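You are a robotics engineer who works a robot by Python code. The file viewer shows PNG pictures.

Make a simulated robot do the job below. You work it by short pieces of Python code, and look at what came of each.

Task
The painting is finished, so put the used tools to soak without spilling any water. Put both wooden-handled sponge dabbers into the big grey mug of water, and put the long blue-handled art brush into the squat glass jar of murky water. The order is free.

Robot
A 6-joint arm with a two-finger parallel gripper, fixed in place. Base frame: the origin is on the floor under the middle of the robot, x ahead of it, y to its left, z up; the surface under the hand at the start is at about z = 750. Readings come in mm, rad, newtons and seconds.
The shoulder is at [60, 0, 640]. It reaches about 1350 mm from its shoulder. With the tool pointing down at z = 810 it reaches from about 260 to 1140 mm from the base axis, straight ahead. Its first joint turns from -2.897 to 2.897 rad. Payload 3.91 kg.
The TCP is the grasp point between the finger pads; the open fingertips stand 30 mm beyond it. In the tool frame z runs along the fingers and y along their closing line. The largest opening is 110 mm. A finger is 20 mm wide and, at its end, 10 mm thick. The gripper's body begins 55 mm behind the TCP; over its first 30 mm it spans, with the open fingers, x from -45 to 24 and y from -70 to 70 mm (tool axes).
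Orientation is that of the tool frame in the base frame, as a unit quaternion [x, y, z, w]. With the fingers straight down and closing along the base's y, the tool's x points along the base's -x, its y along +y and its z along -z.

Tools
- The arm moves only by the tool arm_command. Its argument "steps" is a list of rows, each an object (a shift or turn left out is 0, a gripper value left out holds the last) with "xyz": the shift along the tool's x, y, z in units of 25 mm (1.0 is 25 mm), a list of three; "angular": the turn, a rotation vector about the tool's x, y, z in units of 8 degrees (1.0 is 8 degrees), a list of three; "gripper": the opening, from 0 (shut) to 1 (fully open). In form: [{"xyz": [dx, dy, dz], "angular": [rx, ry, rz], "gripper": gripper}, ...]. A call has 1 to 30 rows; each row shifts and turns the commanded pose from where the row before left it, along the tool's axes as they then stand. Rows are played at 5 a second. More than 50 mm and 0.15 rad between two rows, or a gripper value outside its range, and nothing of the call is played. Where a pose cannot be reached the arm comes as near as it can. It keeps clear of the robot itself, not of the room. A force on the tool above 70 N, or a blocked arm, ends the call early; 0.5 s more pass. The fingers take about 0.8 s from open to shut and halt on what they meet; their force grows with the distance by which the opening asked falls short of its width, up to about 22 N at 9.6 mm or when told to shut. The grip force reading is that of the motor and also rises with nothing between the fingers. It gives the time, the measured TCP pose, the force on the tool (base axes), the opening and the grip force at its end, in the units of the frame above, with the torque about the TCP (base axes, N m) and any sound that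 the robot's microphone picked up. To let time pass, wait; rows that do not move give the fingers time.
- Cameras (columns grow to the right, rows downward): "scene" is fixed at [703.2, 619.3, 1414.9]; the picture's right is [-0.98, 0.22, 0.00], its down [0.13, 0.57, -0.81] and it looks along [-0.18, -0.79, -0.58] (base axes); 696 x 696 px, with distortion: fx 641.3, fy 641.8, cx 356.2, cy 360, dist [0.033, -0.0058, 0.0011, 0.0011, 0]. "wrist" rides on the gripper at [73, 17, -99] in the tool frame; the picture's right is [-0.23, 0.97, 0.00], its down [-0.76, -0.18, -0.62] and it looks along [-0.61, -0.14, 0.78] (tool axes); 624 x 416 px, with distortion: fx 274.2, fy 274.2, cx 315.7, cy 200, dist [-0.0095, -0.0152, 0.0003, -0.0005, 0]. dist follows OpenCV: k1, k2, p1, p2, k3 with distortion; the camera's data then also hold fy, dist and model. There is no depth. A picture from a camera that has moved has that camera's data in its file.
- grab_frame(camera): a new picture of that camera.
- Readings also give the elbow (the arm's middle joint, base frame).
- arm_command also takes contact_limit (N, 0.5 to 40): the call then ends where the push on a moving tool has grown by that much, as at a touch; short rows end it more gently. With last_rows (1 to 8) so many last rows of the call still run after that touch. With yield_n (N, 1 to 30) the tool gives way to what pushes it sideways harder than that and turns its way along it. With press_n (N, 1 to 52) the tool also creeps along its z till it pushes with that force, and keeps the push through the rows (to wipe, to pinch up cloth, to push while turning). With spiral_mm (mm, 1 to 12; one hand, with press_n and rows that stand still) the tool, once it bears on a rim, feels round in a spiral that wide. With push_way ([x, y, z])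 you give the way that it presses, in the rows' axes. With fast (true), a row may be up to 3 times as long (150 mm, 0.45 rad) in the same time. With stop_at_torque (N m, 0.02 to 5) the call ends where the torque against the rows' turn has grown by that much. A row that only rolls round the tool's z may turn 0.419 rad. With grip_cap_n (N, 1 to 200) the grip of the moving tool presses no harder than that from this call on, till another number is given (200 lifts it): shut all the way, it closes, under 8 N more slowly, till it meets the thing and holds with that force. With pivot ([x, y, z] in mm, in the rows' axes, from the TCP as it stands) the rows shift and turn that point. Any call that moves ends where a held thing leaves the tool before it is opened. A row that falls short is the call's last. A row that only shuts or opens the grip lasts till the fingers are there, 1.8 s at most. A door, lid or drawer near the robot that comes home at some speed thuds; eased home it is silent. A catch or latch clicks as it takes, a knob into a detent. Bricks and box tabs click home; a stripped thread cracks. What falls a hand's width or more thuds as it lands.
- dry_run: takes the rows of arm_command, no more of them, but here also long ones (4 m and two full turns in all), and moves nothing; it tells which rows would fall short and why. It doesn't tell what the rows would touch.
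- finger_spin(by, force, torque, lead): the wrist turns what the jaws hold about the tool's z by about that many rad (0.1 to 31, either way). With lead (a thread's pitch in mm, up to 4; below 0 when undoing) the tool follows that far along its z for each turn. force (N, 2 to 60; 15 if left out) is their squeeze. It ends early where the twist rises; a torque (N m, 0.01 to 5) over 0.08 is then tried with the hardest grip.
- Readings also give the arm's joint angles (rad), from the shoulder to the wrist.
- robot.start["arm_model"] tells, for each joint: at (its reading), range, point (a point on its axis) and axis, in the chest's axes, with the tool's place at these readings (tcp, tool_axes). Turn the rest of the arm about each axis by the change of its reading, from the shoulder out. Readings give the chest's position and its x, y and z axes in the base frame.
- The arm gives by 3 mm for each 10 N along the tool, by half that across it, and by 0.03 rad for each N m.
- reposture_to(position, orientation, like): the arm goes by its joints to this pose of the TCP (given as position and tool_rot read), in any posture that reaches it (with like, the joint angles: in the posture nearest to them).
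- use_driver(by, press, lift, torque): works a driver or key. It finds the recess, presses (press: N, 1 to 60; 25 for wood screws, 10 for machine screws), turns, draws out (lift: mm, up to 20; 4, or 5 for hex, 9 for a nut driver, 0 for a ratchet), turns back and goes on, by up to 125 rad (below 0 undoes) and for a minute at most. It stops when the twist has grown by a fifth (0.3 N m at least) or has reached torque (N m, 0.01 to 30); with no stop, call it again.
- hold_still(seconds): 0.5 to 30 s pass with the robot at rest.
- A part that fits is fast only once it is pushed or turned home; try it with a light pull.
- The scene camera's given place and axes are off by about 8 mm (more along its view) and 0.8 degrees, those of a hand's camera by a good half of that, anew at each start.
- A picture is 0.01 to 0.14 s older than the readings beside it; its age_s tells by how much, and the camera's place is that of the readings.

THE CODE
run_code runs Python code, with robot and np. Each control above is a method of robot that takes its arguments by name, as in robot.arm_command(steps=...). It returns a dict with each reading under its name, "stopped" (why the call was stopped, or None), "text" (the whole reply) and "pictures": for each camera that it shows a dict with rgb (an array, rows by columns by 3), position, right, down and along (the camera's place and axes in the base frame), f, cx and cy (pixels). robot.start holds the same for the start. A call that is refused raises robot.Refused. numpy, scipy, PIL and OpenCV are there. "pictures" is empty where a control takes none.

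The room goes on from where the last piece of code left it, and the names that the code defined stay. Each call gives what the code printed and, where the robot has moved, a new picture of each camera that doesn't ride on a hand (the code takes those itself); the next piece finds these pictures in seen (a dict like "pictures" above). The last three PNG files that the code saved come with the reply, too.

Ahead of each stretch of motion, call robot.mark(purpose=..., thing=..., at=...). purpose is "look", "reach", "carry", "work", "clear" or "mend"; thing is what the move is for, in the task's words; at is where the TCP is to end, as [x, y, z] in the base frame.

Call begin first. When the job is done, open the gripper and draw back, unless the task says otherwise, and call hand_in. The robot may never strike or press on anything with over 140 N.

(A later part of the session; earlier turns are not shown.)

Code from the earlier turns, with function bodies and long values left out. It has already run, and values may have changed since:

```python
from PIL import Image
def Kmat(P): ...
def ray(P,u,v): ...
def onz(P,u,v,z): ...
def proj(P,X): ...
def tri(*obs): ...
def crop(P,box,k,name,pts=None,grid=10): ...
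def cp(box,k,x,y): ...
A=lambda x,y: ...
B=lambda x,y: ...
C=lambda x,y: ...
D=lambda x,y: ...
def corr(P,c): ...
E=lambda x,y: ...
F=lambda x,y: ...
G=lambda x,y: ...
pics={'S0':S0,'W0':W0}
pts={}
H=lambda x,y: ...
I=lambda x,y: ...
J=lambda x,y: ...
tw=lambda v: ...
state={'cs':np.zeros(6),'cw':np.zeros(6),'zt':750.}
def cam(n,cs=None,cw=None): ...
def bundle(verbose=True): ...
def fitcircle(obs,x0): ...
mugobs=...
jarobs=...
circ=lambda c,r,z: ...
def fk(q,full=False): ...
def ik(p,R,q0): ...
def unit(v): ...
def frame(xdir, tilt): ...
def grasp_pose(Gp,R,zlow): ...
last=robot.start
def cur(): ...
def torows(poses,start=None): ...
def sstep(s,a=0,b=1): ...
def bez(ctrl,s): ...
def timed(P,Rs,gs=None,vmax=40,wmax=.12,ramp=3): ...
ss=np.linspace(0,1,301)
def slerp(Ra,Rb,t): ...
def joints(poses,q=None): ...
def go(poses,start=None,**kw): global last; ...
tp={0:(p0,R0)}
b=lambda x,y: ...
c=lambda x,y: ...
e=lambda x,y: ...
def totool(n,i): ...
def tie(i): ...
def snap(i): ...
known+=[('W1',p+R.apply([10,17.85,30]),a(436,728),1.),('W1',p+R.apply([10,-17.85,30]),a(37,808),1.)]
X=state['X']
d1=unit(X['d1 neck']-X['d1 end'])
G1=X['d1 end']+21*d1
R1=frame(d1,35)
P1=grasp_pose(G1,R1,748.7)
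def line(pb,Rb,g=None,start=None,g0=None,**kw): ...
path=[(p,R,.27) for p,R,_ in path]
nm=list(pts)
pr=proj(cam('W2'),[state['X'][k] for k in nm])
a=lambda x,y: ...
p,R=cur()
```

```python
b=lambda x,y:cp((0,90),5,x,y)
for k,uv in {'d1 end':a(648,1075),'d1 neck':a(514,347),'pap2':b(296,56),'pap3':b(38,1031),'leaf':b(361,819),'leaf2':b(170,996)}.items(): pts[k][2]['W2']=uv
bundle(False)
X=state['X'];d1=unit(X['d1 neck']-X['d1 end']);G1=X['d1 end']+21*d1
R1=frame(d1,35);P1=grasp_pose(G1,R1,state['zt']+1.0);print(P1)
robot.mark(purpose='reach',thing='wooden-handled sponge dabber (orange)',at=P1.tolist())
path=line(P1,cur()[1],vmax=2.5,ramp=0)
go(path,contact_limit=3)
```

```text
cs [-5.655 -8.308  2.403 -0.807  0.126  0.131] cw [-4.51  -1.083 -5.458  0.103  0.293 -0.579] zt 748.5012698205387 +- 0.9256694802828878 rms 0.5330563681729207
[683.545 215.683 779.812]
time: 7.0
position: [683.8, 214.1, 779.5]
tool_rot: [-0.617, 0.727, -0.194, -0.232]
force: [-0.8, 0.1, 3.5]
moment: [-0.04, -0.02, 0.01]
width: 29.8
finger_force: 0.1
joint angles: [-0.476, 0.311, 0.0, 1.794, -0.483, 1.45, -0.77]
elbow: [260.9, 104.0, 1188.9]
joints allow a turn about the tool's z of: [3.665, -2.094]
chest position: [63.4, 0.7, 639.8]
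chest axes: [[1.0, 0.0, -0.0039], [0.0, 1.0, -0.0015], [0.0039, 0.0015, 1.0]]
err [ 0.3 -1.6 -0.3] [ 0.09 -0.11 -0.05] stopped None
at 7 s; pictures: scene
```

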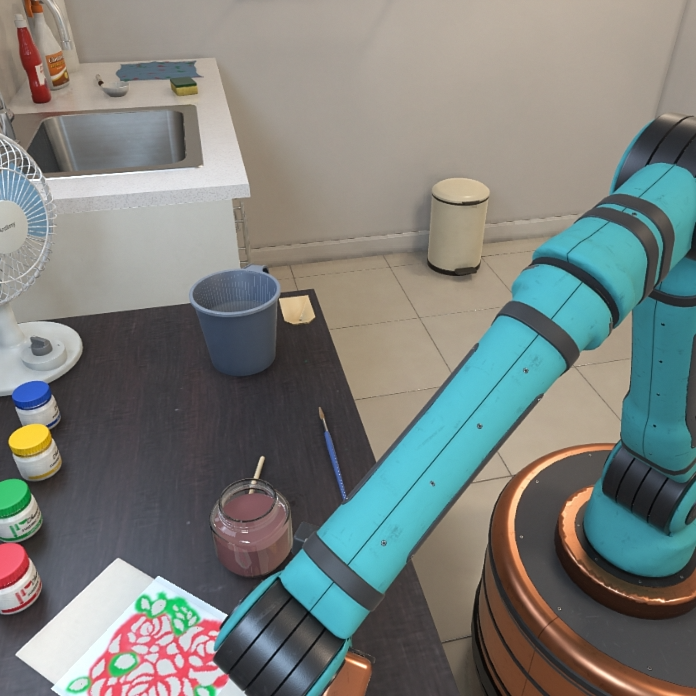

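```python
p,R=cur()
robot.mark(purpose='reach',thing='wooden-handled sponge dabber (orange)',at=(p+[0,0,1]).tolist())
go([(p+[0,0,1.3],R,.27),(p+[0,0,1.3],R,0)]);snap(3)
```

```text
time: 7.6
position: [683.5, 215.8, 781.1]
tool_rot: [-0.62, 0.723, -0.196, -0.232]
force: [-0.4, -0.5, -1.1]
moment: [-0.01, 0.0, 0.01]
width: 6.6
finger_force: 21.7
joint angles: [-0.478, 0.311, 0.0, 1.792, -0.487, 1.449, -0.775]
elbow: [262.1, 105.2, 1189.9]
joints allow a turn about the tool's z of: [3.665, -2.094]
chest position: [63.4, 0.7, 639.8]
chest axes: [[1.0, 0.0, -0.0039], [0.0, 1.0, -0.0015], [0.0039, 0.0015, 1.0]]
err [-0.3  1.7  0.3] [-0.18  0.03  0.59] stopped None
cam offset [-0.38  -1.545  1.044]
at 8 s; pictures: scene, w.png
```

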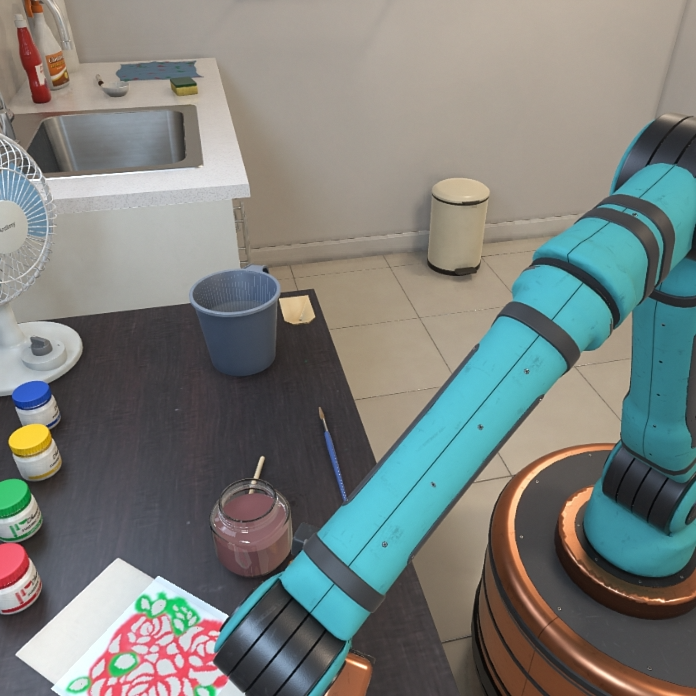

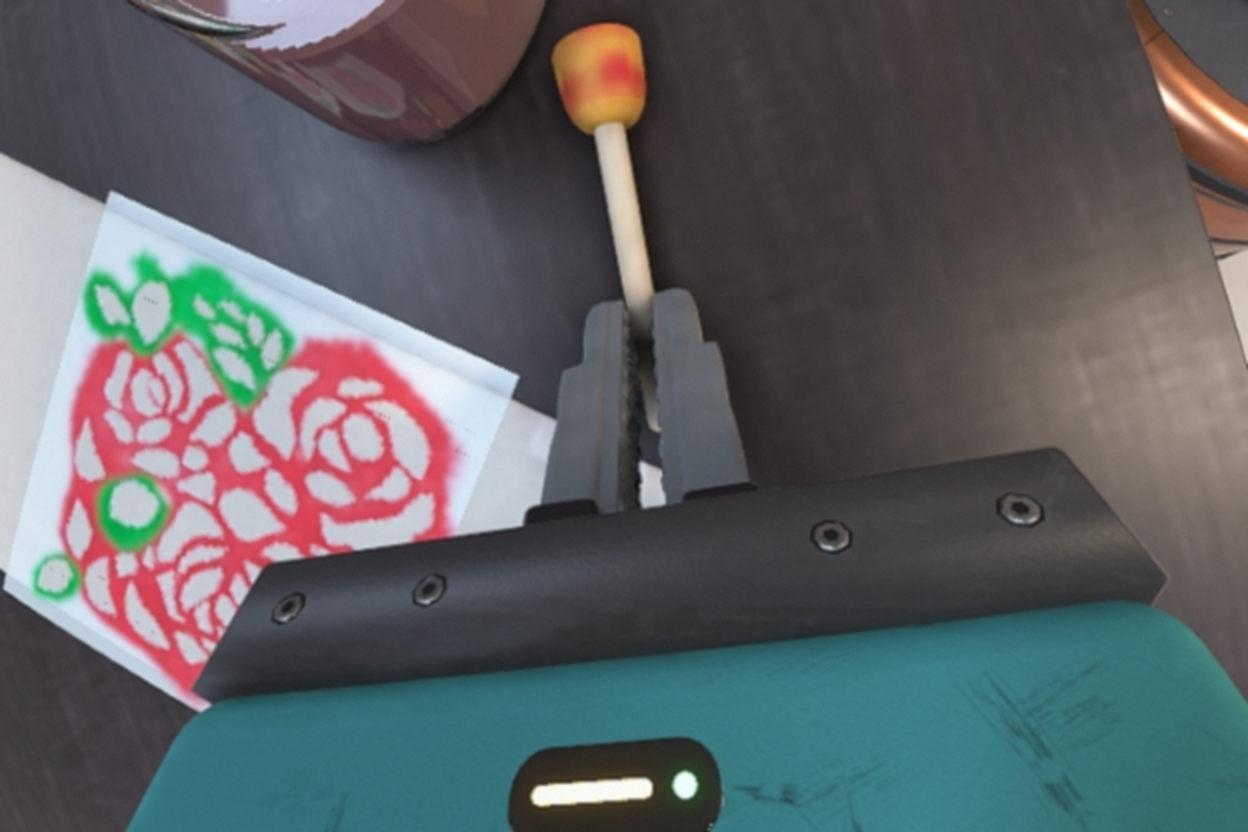

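```python
ZT=(749.3,.6);bundle(False)
mug=fitcircle(mugobs,[700,-300,890,65])[0];jar=fitcircle(jarobs,[720,90,830,30])[0];print(mug,jar)
hc=[onz(cam('W0'),*B(*p),mug[2]) for p in[(350,570),(350,510),(430,525),(460,620)]];print(np.array(hc)-mug[:3])
hdir=unit(np.mean(hc[:2],0)[:2]-mug[:2])
def box(x,y,z,st=5):
    g=[np.linspace(a,b,max(2,int(abs(b-a)/st)+1)) for a,b in(x,y,z)]
    M=np.stack(np.meshgrid(*g,indexing='ij'),-1);m=np.ones(M.shape[:3],bool);m[1:-1,1:-1,1:-1]=False
    return M[m]
def hand(w):
    h=w/2;f=[]
    for s in(-1,1): f+=[box((-10,10),(s*h,s*(h+10)),(5,30)),box((-12,12),(s*h,s*(h+16)),(-40,5)),box((-14,14),(s*h,s*(h+19)),(-55,-40))]
    return {'fing':np.vstack(f),'body':np.vstack([box((-24,24),(-70,70),(-110,-55)),box((-45,-24),(-50,50),(-90,-55))]),
     'cop':np.vstack([box((-88,-10),(15,80),(-155,-80),8),box((-98,-20),(-10,45),(-150,-100),8)]),'cam':box((64,104),(-4,42),(-130,-90)),'wrist':box((-50,50),(-50,50),(-255,-150),10)}
def segd(P,a,b):
    a=np.array(a,float);b=np.array(b,float);t=np.clip((P-a)@(b-a)/((b-a)@(b-a)),0,1);return np.linalg.norm(P-a-t[:,None]*(b-a),axis=1)
def dmug(P):
    q=P[:,:2]-mug[:2];rz=np.c_[np.linalg.norm(q,axis=1),P[:,2]]
    d=np.minimum(segd(rz,(51.5,750),(70,mug[2]))-2,np.linalg.norm(rz-[71.5,mug[2]-1],axis=1)-3.5)
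    l=np.c_[q@hdir-92,q@[-hdir[1],hdir[0]],P[:,2]-(mug[2]-48)]
    return np.minimum(d,np.linalg.norm(np.maximum(np.abs(l)-[22,16,51],0),axis=1))
def djar(P):
    rz=np.c_[np.linalg.norm(P[:,:2]-jar[:2],axis=1),P[:,2]]
    return np.min([segd(rz,(46,750),(46,812)),segd(rz,(46,812),(32.4,825)),segd(rz,(32.4,825),(32.4,jar[2]))],0)-1.7
def clear(p,R,w,held=None):
    o={}
    for k,v in hand(w).items():
        P=p+R.apply(v);o[k]=min(dmug(P).min(),djar(P).min(),P[:,2].min()-749.3)
    if held is not None:
        P=p+R.apply(held);o['held']=min(dmug(P).min(),djar(P).min());o['low']=P[:,2].min()-749.3
    return {k:round(float(v),1) for k,v in o.items()}
def rod(a,d,prof):
    u=unit(np.cross(d,[0,1,0]));v=np.cross(d,u);t=np.linspace(0,2*np.pi,12,endpoint=False);prof=np.array(prof)
    return np.vstack([a+s*d+np.interp(s,*prof.T)*(np.outer(np.cos(t),u)+np.outer(np.sin(t),v)) for s in np.linspace(0,prof[-1,0],60)])
p,R=cur();c3=cam('W3')
e1=R.inv().apply(onz(c3,329,214,753.5)-p);n1=R.inv().apply(onz(c3,304.5,63,760.5)-p);print(e1,n1)
e1[1]=n1[1]=0;dd=unit(n1-e1);held=rod(e1,dd,[(0,4.2),(83,4.2),(84,9),(90,12.5),(106,13)]);print(np.degrees(np.arctan2(dd[0],dd[2])))
for xd in([0,-1],[.35,-1]):
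  for beta in(25,30,35,40):
    for off in(-5,3,10):
      Rm=frame(xd,-beta);tip=np.r_[mug[:2]+off*unit(xd),846];pm=tip-Rm.apply([0,0,30])
      print(xd,beta,off,clear(pm,Rm,22,held))
```

```text
cs [-5.944 -8.216  2.608 -0.793  0.152  0.141] cw [-4.538 -1.055 -5.76   0.097  0.297 -0.556] zt 749.056907220686 +- 0.5181108709237962 rms 0.5358911005557491
[ 696.827 -331.961  887.256   71.299] [717.318  77.17  835.436  32.378]
[[-42.504 -92.399   0.   ]
 [-60.971 -76.411   0.   ]
 [-50.783 -55.639   0.   ]
 [-18.362 -70.999   0.   ]]
[-25.341  -1.82   15.848] [46.744  0.212 58.45 ]
59.417585007969556
[0, -1] 25 -5 {'fing': 25.5, 'body': 22.6, 'cop': 60.2, 'cam': 33.5, 'wrist': 98.4, 'held': 6.1, 'low': 25.4}
[0, -1] 25 3 {'fing': 20.6, 'body': 22.6, 'cop': 60.2, 'cam': 36.8, 'wrist': 99.6, 'held': -1.8, 'low': 25.4}
[0, -1] 25 10 {'fing': 16.3, 'body': 22.6, 'cop': 59.9, 'cam': 39.7, 'wrist': 101.2, 'held': -1.6, 'low': 25.4}
[0, -1] 30 -5 {'fing': 20.1, 'body': 17.4, 'cop': 56.5, 'cam': 26.7, 'wrist': 89.7, 'held': 10.6, 'low': 22.9}
[0, -1] 30 3 {'fing': 14.9, 'body': 17.4, 'cop': 56.1, 'cam': 30.7, 'wrist': 92.0, 'held': 2.7, 'low': 22.9}
[0, -1] 30 10 {'fing': 10.9, 'body': 17.4, 'cop': 56.0, 'cam': 34.3, 'wrist': 94.6, 'held': -2.0, 'low': 22.9}
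[0, -1] 35 -5 {'fing': 14.6, 'body': 11.6, 'cop': 51.7, 'cam': 20.7, 'wrist': 81.9, 'held': 15.5, 'low': 20.9}
[0, -1] 35 3 {'fing': 9.1, 'body': 11.6, 'cop': 51.6, 'cam': 25.8, 'wrist': 85.5, 'held': 7.6, 'low': 20.9}
[0, -1] 35 10 {'fing': 5.4, 'body': 11.6, 'cop': 51.6, 'cam': 31.2, 'wrist': 89.1, 'held': 0.6, 'low': 20.9}
[0, -1] 40 -5 {'fing': 9.0, 'body': 5.4, 'cop': 46.4, 'cam': 17.4, 'wrist': 75.4, 'held': 20.8, 'low': 19.5}
[0, -1] 40 3 {'fing': 3.3, 'body': 5.4, 'cop': 46.4, 'cam': 24.8, 'wrist': 80.3, 'held': 12.9, 'low': 19.5}
[0, -1] 40 10 {'fing': 0.4, 'body': 5.4, 'cop': 46.4, 'cam': 31.5, 'wrist': 84.9, 'held': 5.9, 'low': 19.5}
[0.35, -1] 25 -5 {'fing': 25.5, 'body': 22.6, 'cop': 59.7, 'cam': 49.0, 'wrist': 106.6, 'held': 6.1, 'low': 25.4}
[0.35, -1] 25 3 {'fing': 20.6, 'body': 22.6, 'cop': 59.7, 'cam': 54.3, 'wrist': 109.3, 'held': -1.8, 'low': 25.4}
[0.35, -1] 25 10 {'fing': 16.3, 'body': 22.6, 'cop': 59.7, 'cam': 59.3, 'wrist': 112.0, 'held': -1.6, 'low': 25.4}
[0.35, -1] 30 -5 {'fing': 20.1, 'body': 17.4, 'cop': 56.0, 'cam': 46.7, 'wrist': 101.1, 'held': 10.6, 'low': 22.9}
[0.35, -1] 30 3 {'fing': 14.9, 'body': 17.4, 'cop': 56.0, 'cam': 53.1, 'wrist': 104.8, 'held': 2.7, 'low': 22.9}
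[0.35, -1] 30 10 {'fing': 11.5, 'body': 17.4, 'cop': 56.0, 'cam': 59.0, 'wrist': 108.2, 'held': -2.0, 'low': 22.9}
[0.35, -1] 35 -5 {'fing': 14.6, 'body': 11.6, 'cop': 51.6, 'cam': 46.1, 'wrist': 96.7, 'held': 15.5, 'low': 20.9}
[0.35, -1] 35 3 {'fing': 9.1, 'body': 11.6, 'cop': 51.6, 'cam': 53.4, 'wrist': 101.1, 'held': 7.6, 'low': 20.9}
[0.35, -1] 35 10 {'fing': 6.0, 'body': 11.6, 'cop': 51.6, 'cam': 60.0, 'wrist': 105.0, 'held': 0.6, 'low': 20.9}
[0.35, -1] 40 -5 {'fing': 9.0, 'body': 5.4, 'cop': 46.4, 'cam': 47.3, 'wrist': 93.0, 'held': 20.8, 'low': 19.5}
[0.35, -1] 40 3 {'fing': 3.3, 'body': 5.4, 'cop': 46.4, 'cam': 55.1, 'wrist': 98.0, 'held': 12.9, 'low': 19.5}
[0.35, -1] 40 10 {'fing': 0.9, 'body': 6.8, 'cop': 46.4, 'cam': 62.0, 'wrist': 102.2, 'held': 5.9, 'low': 19.5}
at 8 s; pictures: none, as the robot has not moved
```

```python
xd=[.2,-1]
for beta in(22,26,30):
  for off in(-25,-35):
    for z in (841,):
      Rm=frame(xd,-beta);tip=np.r_[mug[:2]+off*unit(xd),z];pm=tip-Rm.apply([0,0,30])
      print(beta,off,z,clear(pm,Rm,22,held))
Rm=frame(xd,-30);pm=np.r_[mug[:2]-28*unit(xd),841]-Rm.apply([0,0,30])
hov=pm+[0,0,140]
p,R=cur()
path=timed(bez([p,p+[-10,10,230],[680,40,1070],hov+[0,25,75],hov],ss),slerp(R,Rm,sstep(ss,.08,.95)),vmax=42)
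print(len(path))
for pp,RR,_ in path:print(pp.round(),clear(pp,RR,7,held))
print(joints(path)[::4]);print(robot.dry_run(steps=torows(path))['text'])
```

```text
22 -25 841 {'fing': 21.9, 'body': 21.1, 'cop': 57.0, 'cam': 36.3, 'wrist': 99.2, 'held': 17.8, 'low': 22.2}
22 -35 841 {'fing': 13.1, 'body': 21.1, 'cop': 57.0, 'cam': 32.8, 'wrist': 98.9, 'held': 7.8, 'low': 22.2}
26 -25 841 {'fing': 22.2, 'body': 17.2, 'cop': 54.5, 'cam': 31.3, 'wrist': 91.8, 'held': 19.4, 'low': 19.9}
26 -35 841 {'fing': 13.5, 'body': 17.2, 'cop': 54.5, 'cam': 27.3, 'wrist': 90.9, 'held': 9.5, 'low': 19.9}
30 -25 841 {'fing': 22.5, 'body': 12.6, 'cop': 51.6, 'cam': 26.8, 'wrist': 84.3, 'held': 21.1, 'low': 17.9}
30 -35 841 {'fing': 13.8, 'body': 12.9, 'cop': 51.5, 'cam': 22.4, 'wrist': 82.8, 'held': 11.2, 'low': 17.9}
20
[683. 216. 793.] {'fing': 13.0, 'body': 61.9, 'cop': 57.6, 'cam': 118.7, 'wrist': 136.4, 'held': 9.1, 'low': 10.8}
[682. 216. 816.] {'fing': 35.9, 'body': 84.8, 'cop': 80.6, 'cam': 136.4, 'wrist': 159.4, 'held': 9.3, 'low': 33.8}
[681. 211. 850.] {'fing': 65.3, 'body': 119.0, 'cop': 114.8, 'cam': 161.0, 'wrist': 193.6, 'held': 13.9, 'low': 68.0}
[680. 200. 888.] {'fing': 73.9, 'body': 144.7, 'cop': 155.0, 'cam': 186.1, 'wrist': 233.7, 'held': 28.6, 'low': 105.5}
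[679. 182. 924.] {'fing': 83.5, 'body': 162.6, 'cop': 195.3, 'cam': 209.3, 'wrist': 257.6, 'held': 53.6, 'low': 137.9}
[679. 156. 955.] {'fing': 96.7, 'body': 176.9, 'cop': 210.0, 'cam': 231.0, 'wrist': 271.9, 'held': 77.6, 'low': 163.2}
[679. 125. 981.] {'fing': 113.0, 'body': 189.2, 'cop': 221.1, 'cam': 251.8, 'wrist': 284.1, 'held': 98.0, 'low': 181.8}
[ 680.   91. 1001.] {'fing': 132.0, 'body': 203.3, 'cop': 232.5, 'cam': 269.8, 'wrist': 297.2, 'held': 116.5, 'low': 194.8}
[ 681.   54. 1017.] {'fing': 148.2, 'body': 220.8, 'cop': 245.6, 'cam': 285.1, 'wrist': 313.3, 'held': 135.5, 'low': 203.4}
[ 682.   16. 1030.] {'fing': 163.5, 'body': 238.8, 'cop': 262.0, 'cam': 302.1, 'wrist': 331.8, 'held': 156.2, 'low': 208.8}
[ 684.  -23. 1040.] {'fing': 182.0, 'body': 253.8, 'cop': 280.0, 'cam': 278.9, 'wrist': 347.8, 'held': 178.7, 'low': 211.8}
[ 685.  -63. 1046.] {'fing': 203.6, 'body': 269.8, 'cop': 297.8, 'cam': 256.0, 'wrist': 333.4, 'held': 157.7, 'low': 212.9}
[ 686. -103. 1051.] {'fing': 199.0, 'body': 245.8, 'cop': 287.3, 'cam': 237.8, 'wrist': 313.5, 'held': 130.9, 'low': 212.6}
[ 688. -143. 1053.] {'fing': 174.0, 'body': 225.7, 'cop': 266.2, 'cam': 225.4, 'wrist': 298.5, 'held': 104.9, 'low': 210.9}
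[ 689. -183. 1053.] {'fing': 151.9, 'body': 210.4, 'cop': 249.5, 'cam': 218.7, 'wrist': 287.5, 'held': 81.4, 'low': 207.6}
[ 691. -223. 1049.] {'fing': 134.0, 'body': 200.2, 'cop': 237.8, 'cam': 204.3, 'wrist': 276.8, 'held': 63.5, 'low': 202.3}
[ 692. -263. 1042.] {'fing': 121.2, 'body': 189.9, 'cop': 228.8, 'cam': 184.9, 'wrist': 262.7, 'held': 56.1, 'low': 193.8}
[ 694. -295. 1031.] {'fing': 112.5, 'body': 176.7, 'cop': 215.4, 'cam': 168.9, 'wrist': 246.3, 'held': 60.4, 'low': 181.6}
[ 694. -313. 1017.] {'fing': 104.9, 'body': 162.6, 'cop': 201.4, 'cam': 156.1, 'wrist': 232.1, 'held': 64.3, 'low': 167.8}
[ 694. -319. 1007.] {'fing': 98.1, 'body': 152.4, 'cop': 191.5, 'cam': 147.2, 'wrist': 222.4, 'held': 57.2, 'low': 157.9}
[[-0.478  0.31   0.     1.778 -0.486  1.467 -0.786]
 [-0.426  0.199  0.     1.666 -0.463  1.609 -0.948]
 [-0.158  0.078  0.     1.596 -0.222  1.562 -1.367]
 [ 0.206  0.099  0.     1.505  0.132  1.626 -1.858]
 [ 0.499  0.253  0.     1.36   0.37   1.829 -2.211]]
every row is in reach
at 8 s; pictures: scene
```

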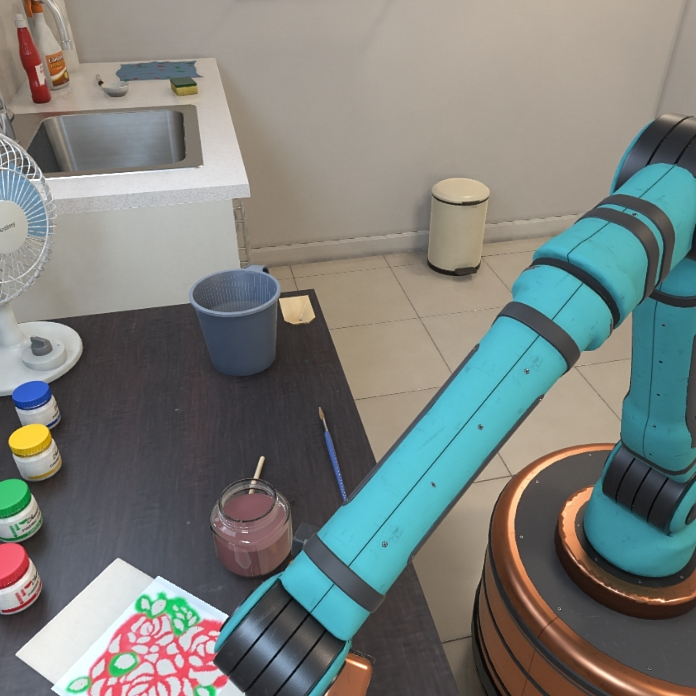

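```python
path=timed(bez([p,p+[-25,15,220],[680,40,1050],hov+[0,30,65],hov],ss),slerp(R,Rm,sstep(ss,.08,.95)),vmax=42)
print(min(clear(pp,RR,7,held)['held'] for pp,RR,_ in path[5:]))
robot.mark(purpose='carry',thing='wooden-handled sponge dabber (orange)',at=pm.tolist())
go(path);snap(4)
p,R=cur()
crop(pics['S4'],(130,100,340,390),5,'a.png',proj(cam('S4'),p+R.apply([e1,n1,e1+106*dd,[-10,3,30],[-10,-3,30]])))
crop(pics['W4'],(0,0,624,416),2,'w.png',proj(cam('W4'),circ(mug,mug[3],mug[2])),grid=50)
```

```text
49.6
time: 12.8
position: [693.5, -321.6, 1003.8]
tool_rot: [0.744, -0.614, -0.203, -0.166]
force: [-0.7, -0.7, -0.2]
moment: [-0.03, -0.01, 0.01]
width: 6.6
finger_force: 21.7
joint angles: [0.576, 0.307, 0.0, 1.358, 0.387, 1.838, -2.304]
elbow: [251.2, -121.2, 1193.9]
joints allow a turn about the tool's z of: [4.887, -0.349]
chest position: [62.6, -0.8, 639.5]
chest axes: [[1.0, 0.0, -0.0039], [0.0, 1.0, 0.0019], [0.0039, -0.0019, 1.0]]
err [-0.8 -2.4 -3.2] [ 0.38  0.21 -0.34] stopped None
cam offset [-1.04   0.022  2.044]
at 13 s; pictures: scene, a.png, w.png
```

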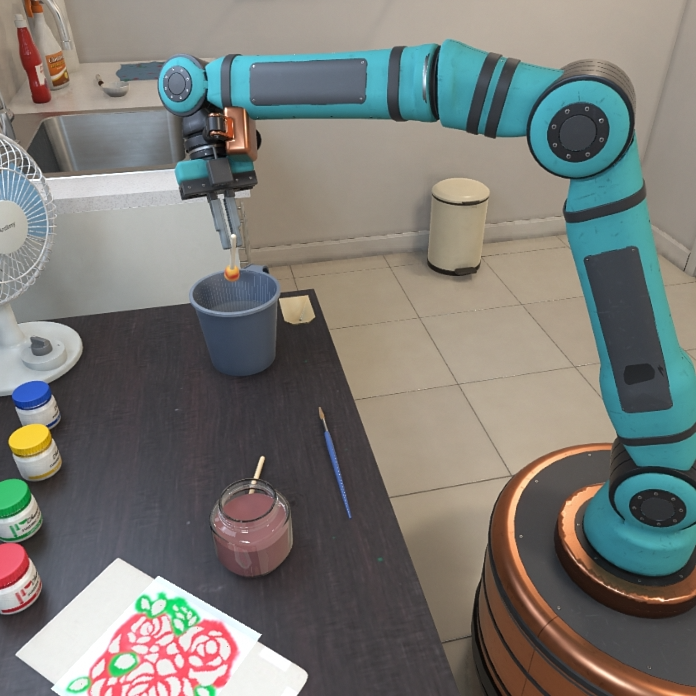

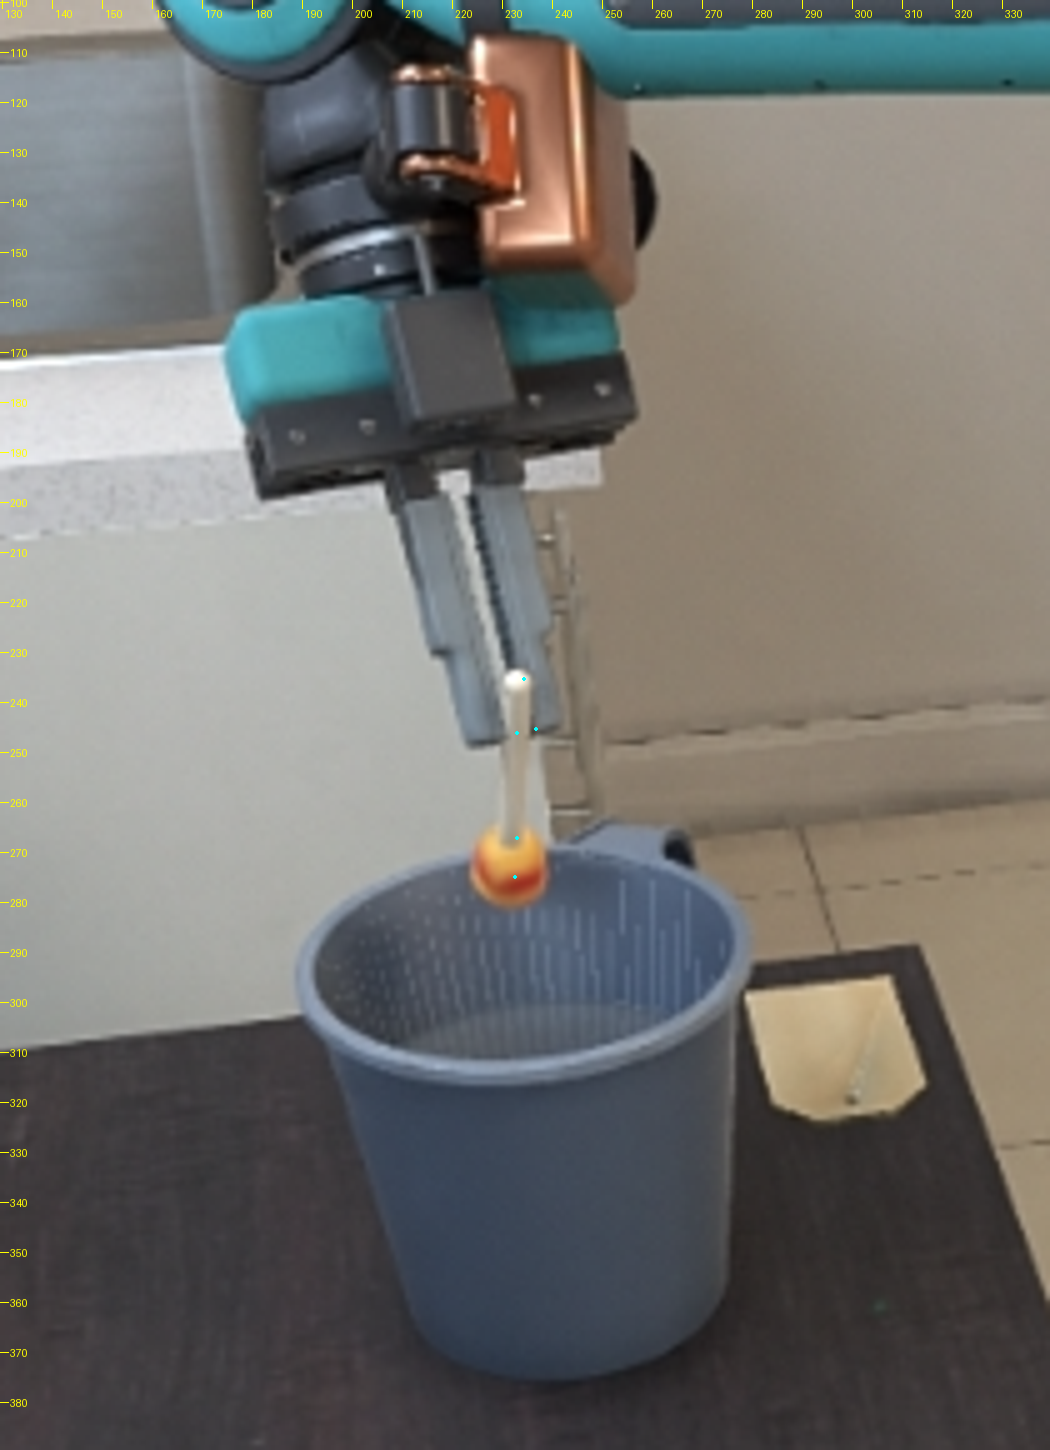

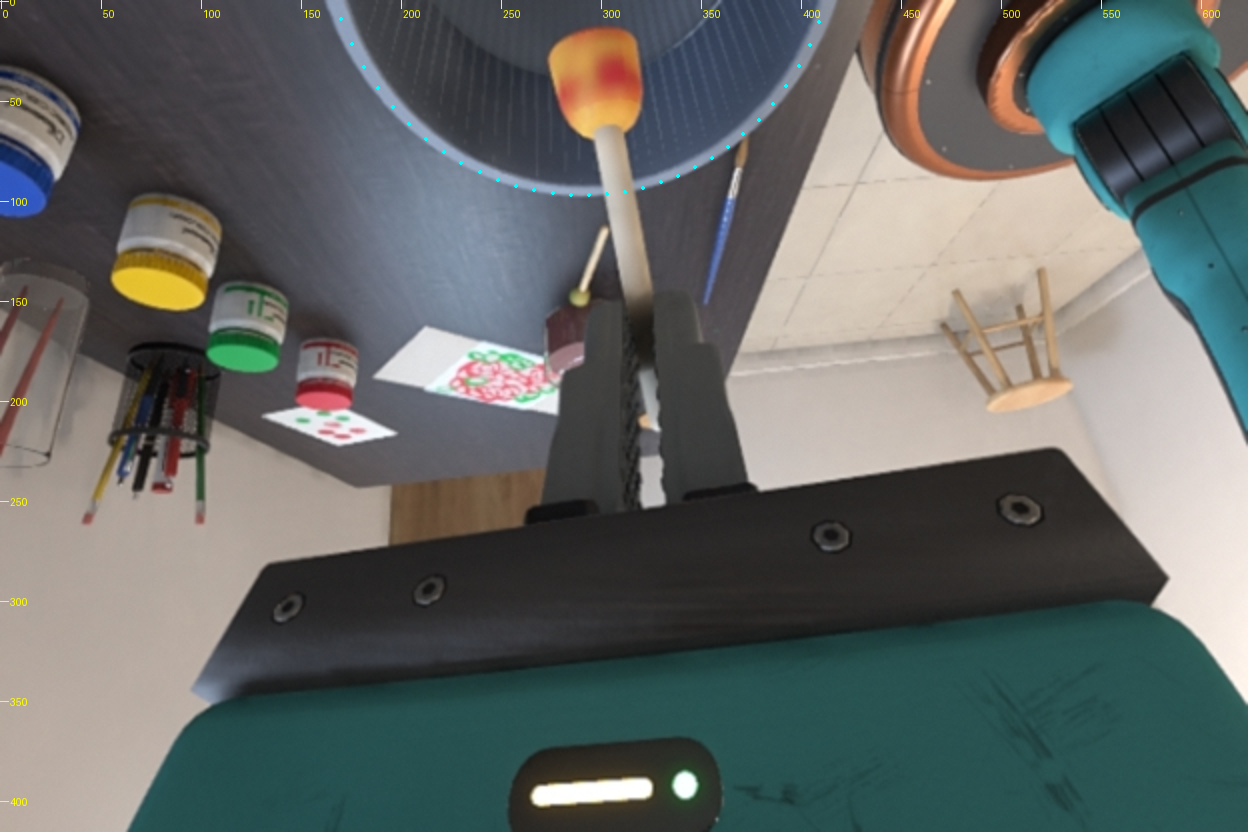

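```python
robot.mark(purpose='carry',thing='wooden-handled sponge dabber (orange)',at=pm.tolist())
path=line(pm,Rm,vmax=16,ramp=2)
go(path);snap(5);p,R=cur();print(clear(p,R,24,held))
crop(pics['S5'],(130,160,340,390),5,'a.png')
```

```text
time: 15.4
position: [693.9, -318.1, 865.4]
tool_rot: [0.748, -0.611, -0.199, -0.164]
force: [-0.2, 0.2, 0.3]
moment: [-0.03, -0.01, 0.01]
width: 6.6
finger_force: 22.0
joint angles: [0.571, 0.339, 0.0, 1.567, 0.368, 1.609, -2.398]
elbow: [260.8, -128.2, 1182.4]
joints allow a turn about the tool's z of: [5.411, -0.524]
chest position: [62.7, -0.8, 639.5]
chest axes: [[1.0, 0.0, -0.0041], [0.0, 1.0, 0.0019], [0.0041, -0.0019, 1.0]]
err [-0.4  1.1 -1.6] [-0.08 -0.14  0.17] stopped None
cam offset [ 0.349 -1.017  1.999]
{'fing': 18.3, 'body': 11.4, 'cop': 49.9, 'cam': 23.9, 'wrist': 82.2, 'held': 16.8, 'low': 16.3}
at 15 s; pictures: scene, w.png, a.png
```

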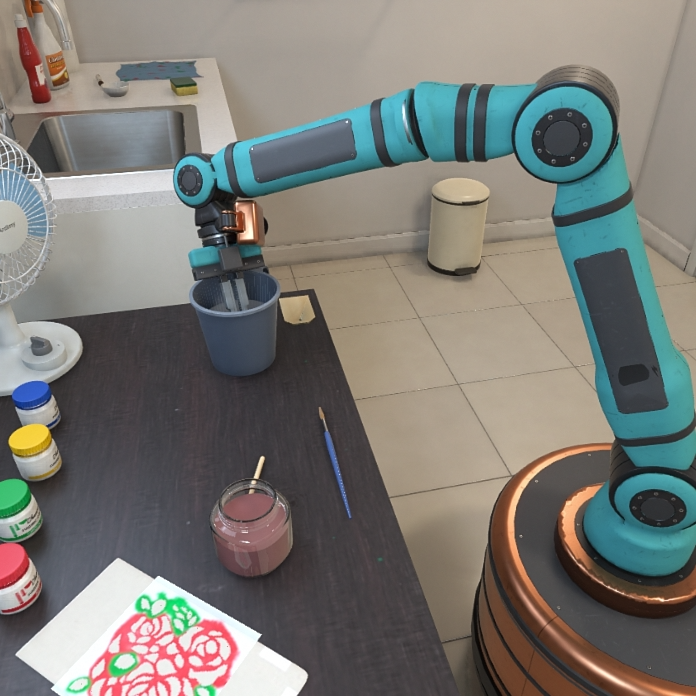

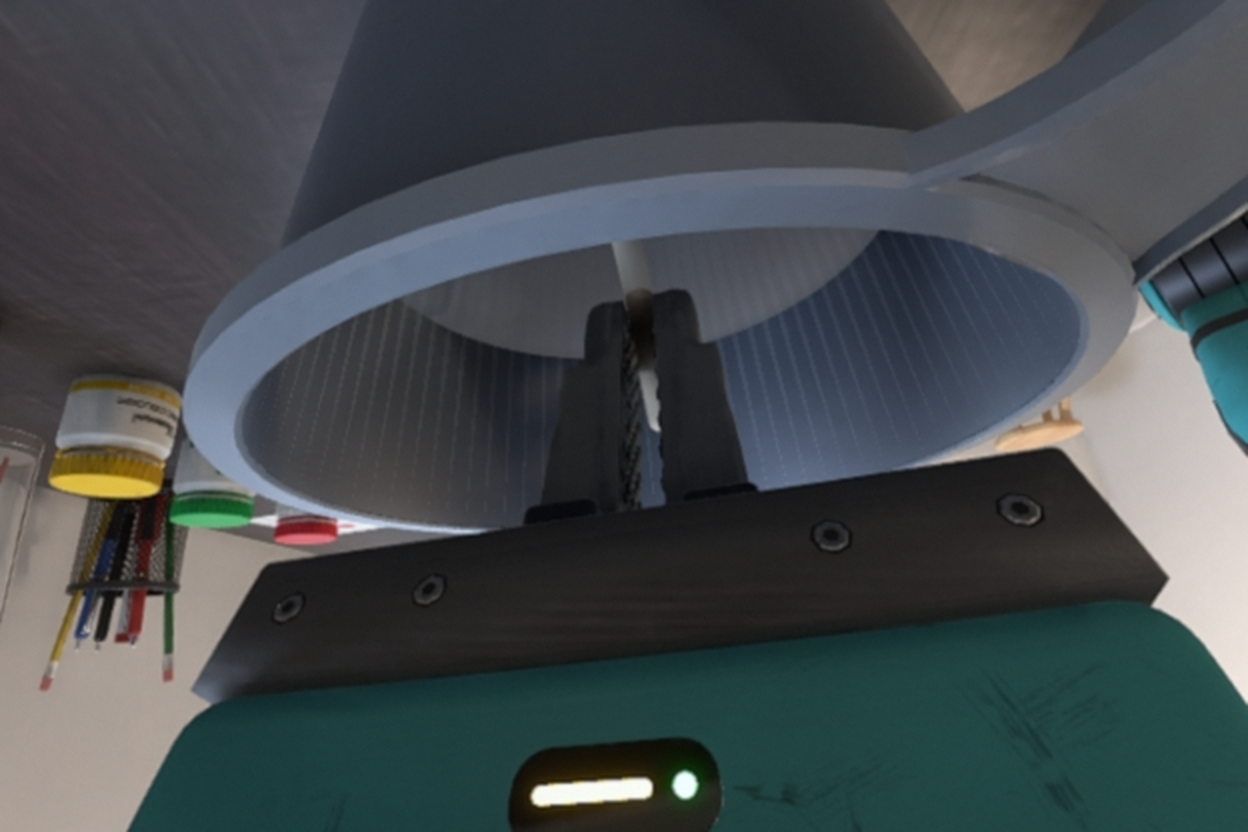

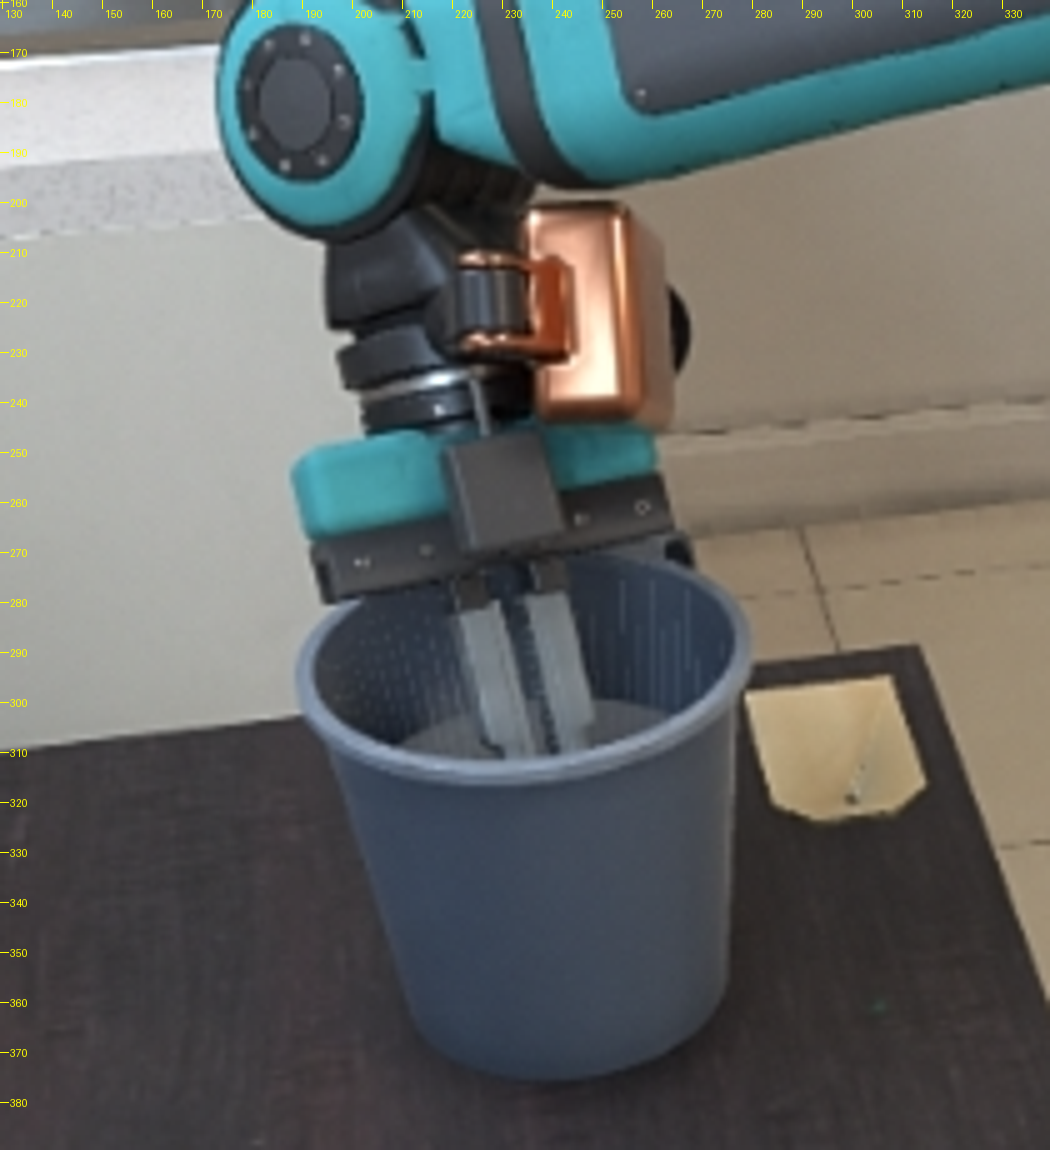

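```python
p,R=cur();up=p+[0,0,95]
robot.mark(purpose='clear',thing='wooden-handled sponge dabber (orange)',at=up.tolist())
path=[(p,R,.25),(p,R,.25)]+[(a_,b_,.25) for a_,b_,_ in timed(bez([p,p+[2,-10,45],up],ss),slerp(R,R,ss),vmax=28,ramp=2)]
go(path);snap(6)
X=state['X'];n2w=onz(cam('W0'),*A(670,533),757.5)
d2=unit(n2w-X['d2 end']);G2=X['d2 end']+19*d2;print(X['d2 end'],n2w)
for al in(30,35):
    R2=frame(-d2,-al);P2=grasp_pose(G2,R2,750.3);print(P2,clear(P2,R2,28))
```

```text
time: 17.9
position: [693.3, -318.7, 959.7]
tool_rot: [0.748, -0.611, -0.2, -0.165]
force: [0.1, -0.7, -0.7]
moment: [0.02, -0.01, 0.0]
width: 27.5
finger_force: 0.1
joint angles: [0.571, 0.311, 0.0, 1.433, 0.375, 1.763, -2.339]
elbow: [249.9, -123.2, 1189.7]
joints allow a turn about the tool's z of: [5.236, -0.524]
chest position: [62.6, -0.8, 639.5]
chest axes: [[1.0, 0.0, -0.0039], [0.0, 1.0, 0.0019], [0.0039, -0.0019, 1.0]]
err [-0.6 -0.6 -0.7] [ 0.16  0.02 -0.  ] stopped None
cam offset [-0.557 -1.383  2.11 ]
[690.926 -76.465 752.5  ] [716.737   4.075 757.5  ]
[694.78  -64.44  781.281] {'fing': 1.0, 'body': 67.6, 'cop': 92.3, 'cam': 57.9, 'wrist': 56.2}
[693.963 -66.988 780.61 ] {'fing': 1.0, 'body': 62.6, 'cop': 102.6, 'cam': 45.4, 'wrist': 37.8}
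at 18 s; pictures: scene, w.png
```

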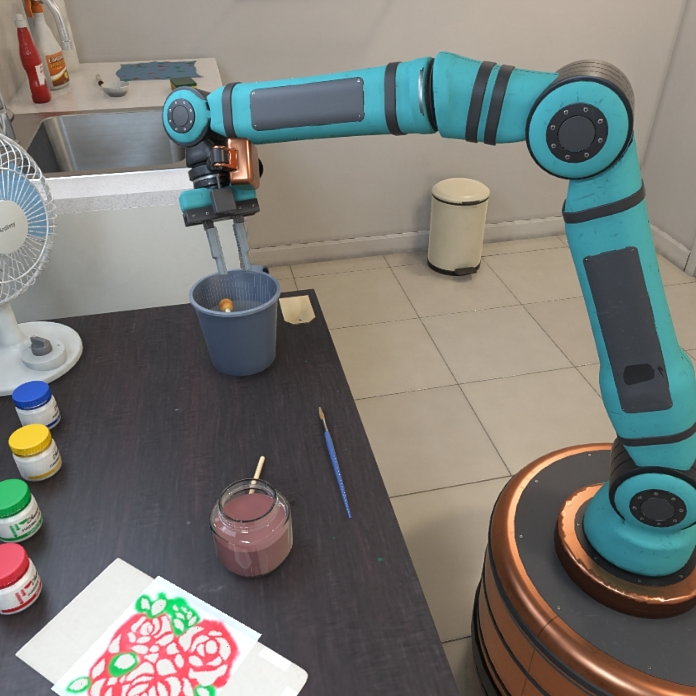

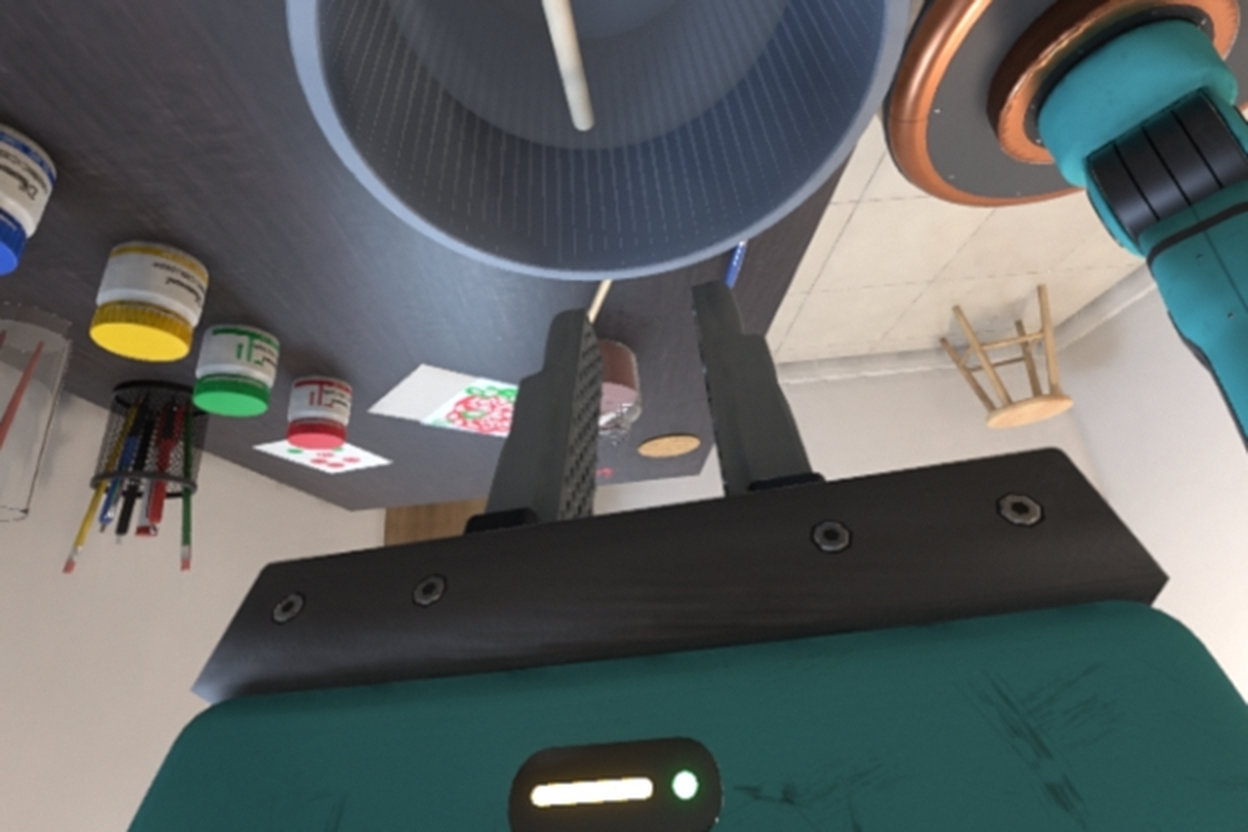

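```python
R2=frame(-d2,-32);P2=grasp_pose(G2,R2,750.3);pre2=P2+[0,0,22]
p,R=cur()
path=timed(bez([p,p+[0,130,25],pre2+[0,0,160],pre2],ss),slerp(R,R2,sstep(ss,0,.85)),vmax=40)
path=[(a_,b_,.25) for a_,b_,_ in path]
for pp,RR,_ in path:print(pp.round(),clear(pp,RR,28))
print(robot.dry_run(steps=torows(path))['text'])
```

```text
[ 693. -308.  962.] {'fing': 51.0, 'body': 107.3, 'cop': 146.0, 'cam': 101.5, 'wrist': 176.5}
[ 693. -287.  965.] {'fing': 45.8, 'body': 110.7, 'cop': 149.2, 'cam': 101.6, 'wrist': 179.2}
[ 693. -255.  968.] {'fing': 48.6, 'body': 113.4, 'cop': 152.1, 'cam': 102.9, 'wrist': 182.2}
[ 694. -217.  968.] {'fing': 67.9, 'body': 113.2, 'cop': 152.6, 'cam': 106.8, 'wrist': 182.9}
[ 694. -180.  963.] {'fing': 95.3, 'body': 112.5, 'cop': 155.0, 'cam': 99.0, 'wrist': 176.2}
[ 694. -144.  951.] {'fing': 116.3, 'body': 115.7, 'cop': 159.9, 'cam': 84.1, 'wrist': 163.5}
[ 694. -112.  930.] {'fing': 127.6, 'body': 118.2, 'cop': 164.7, 'cam': 65.5, 'wrist': 143.8}
[694. -88. 902.] {'fing': 116.0, 'body': 117.6, 'cop': 166.7, 'cam': 55.7, 'wrist': 119.9}
[694. -74. 867.] {'fing': 85.8, 'body': 109.9, 'cop': 162.9, 'cam': 53.2, 'wrist': 95.1}
[694. -67. 835.] {'fing': 55.3, 'body': 102.4, 'cop': 137.8, 'cam': 48.1, 'wrist': 76.0}
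[694. -66. 814.] {'fing': 33.8, 'body': 98.4, 'cop': 119.8, 'cam': 52.3, 'wrist': 65.7}
[694. -65. 803.] {'fing': 23.0, 'body': 87.7, 'cop': 111.7, 'cam': 56.1, 'wrist': 60.3}
every row is in reach
at 18 s; pictures: scene
```

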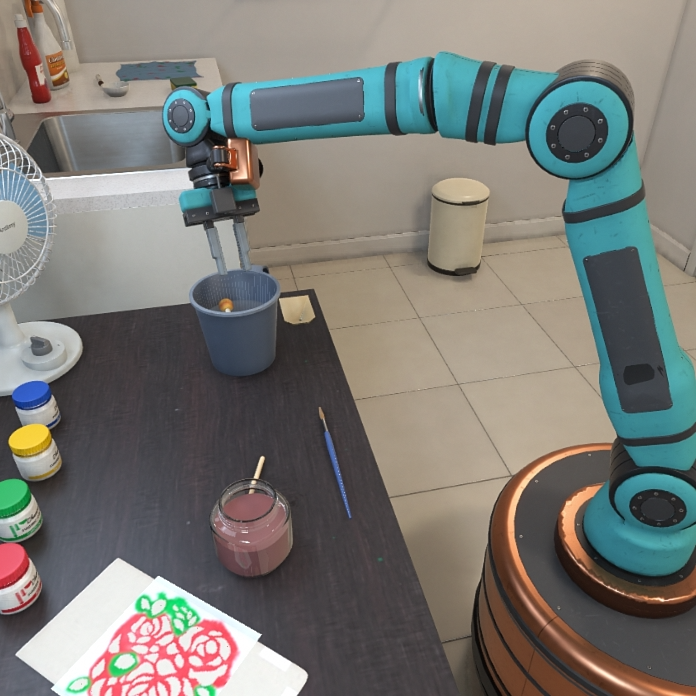

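```python
robot.mark(purpose='reach',thing='wooden-handled sponge dabber (green)',at=P2.tolist())
go(path);snap(7);p,R=cur()
q=[X['d2 end'],n2w,G2]+list(p+R.apply([[-10,13.7,30],[-10,-13.7,30],[10,13.7,30],[10,-13.7,30]]))
crop(pics['S7'],(190,380,330,520),7,'a.png',proj(cam('S7'),q))
crop(pics['W7'],(230,60,410,260),5,'b.png',proj(cam('W7'),q))
```

```text
time: 21.8
position: [696.5, -65.8, 804.7]
tool_rot: [-0.568, 0.776, 0.162, 0.221]
force: [0.1, 0.0, -0.2]
moment: [0.0, 0.01, -0.01]
width: 27.5
finger_force: 0.1
joint angles: [0.274, 0.141, 0.0, 1.965, 0.634, 1.103, -1.852]
elbow: [182.4, -33.6, 1221.1]
joints allow a turn about the tool's z of: [4.712, -1.047]
chest position: [62.0, -0.5, 639.1]
chest axes: [[1.0, 0.0, -0.0035], [0.0, 1.0, 0.0007], [0.0035, -0.0007, 1.0]]
err [ 2.  -0.3  1.7] [-0.18  0.08  0.18] stopped None
cam offset [-0.396 -0.954 -0.461]
at 22 s; pictures: scene, w.png, a.png, b.png
```

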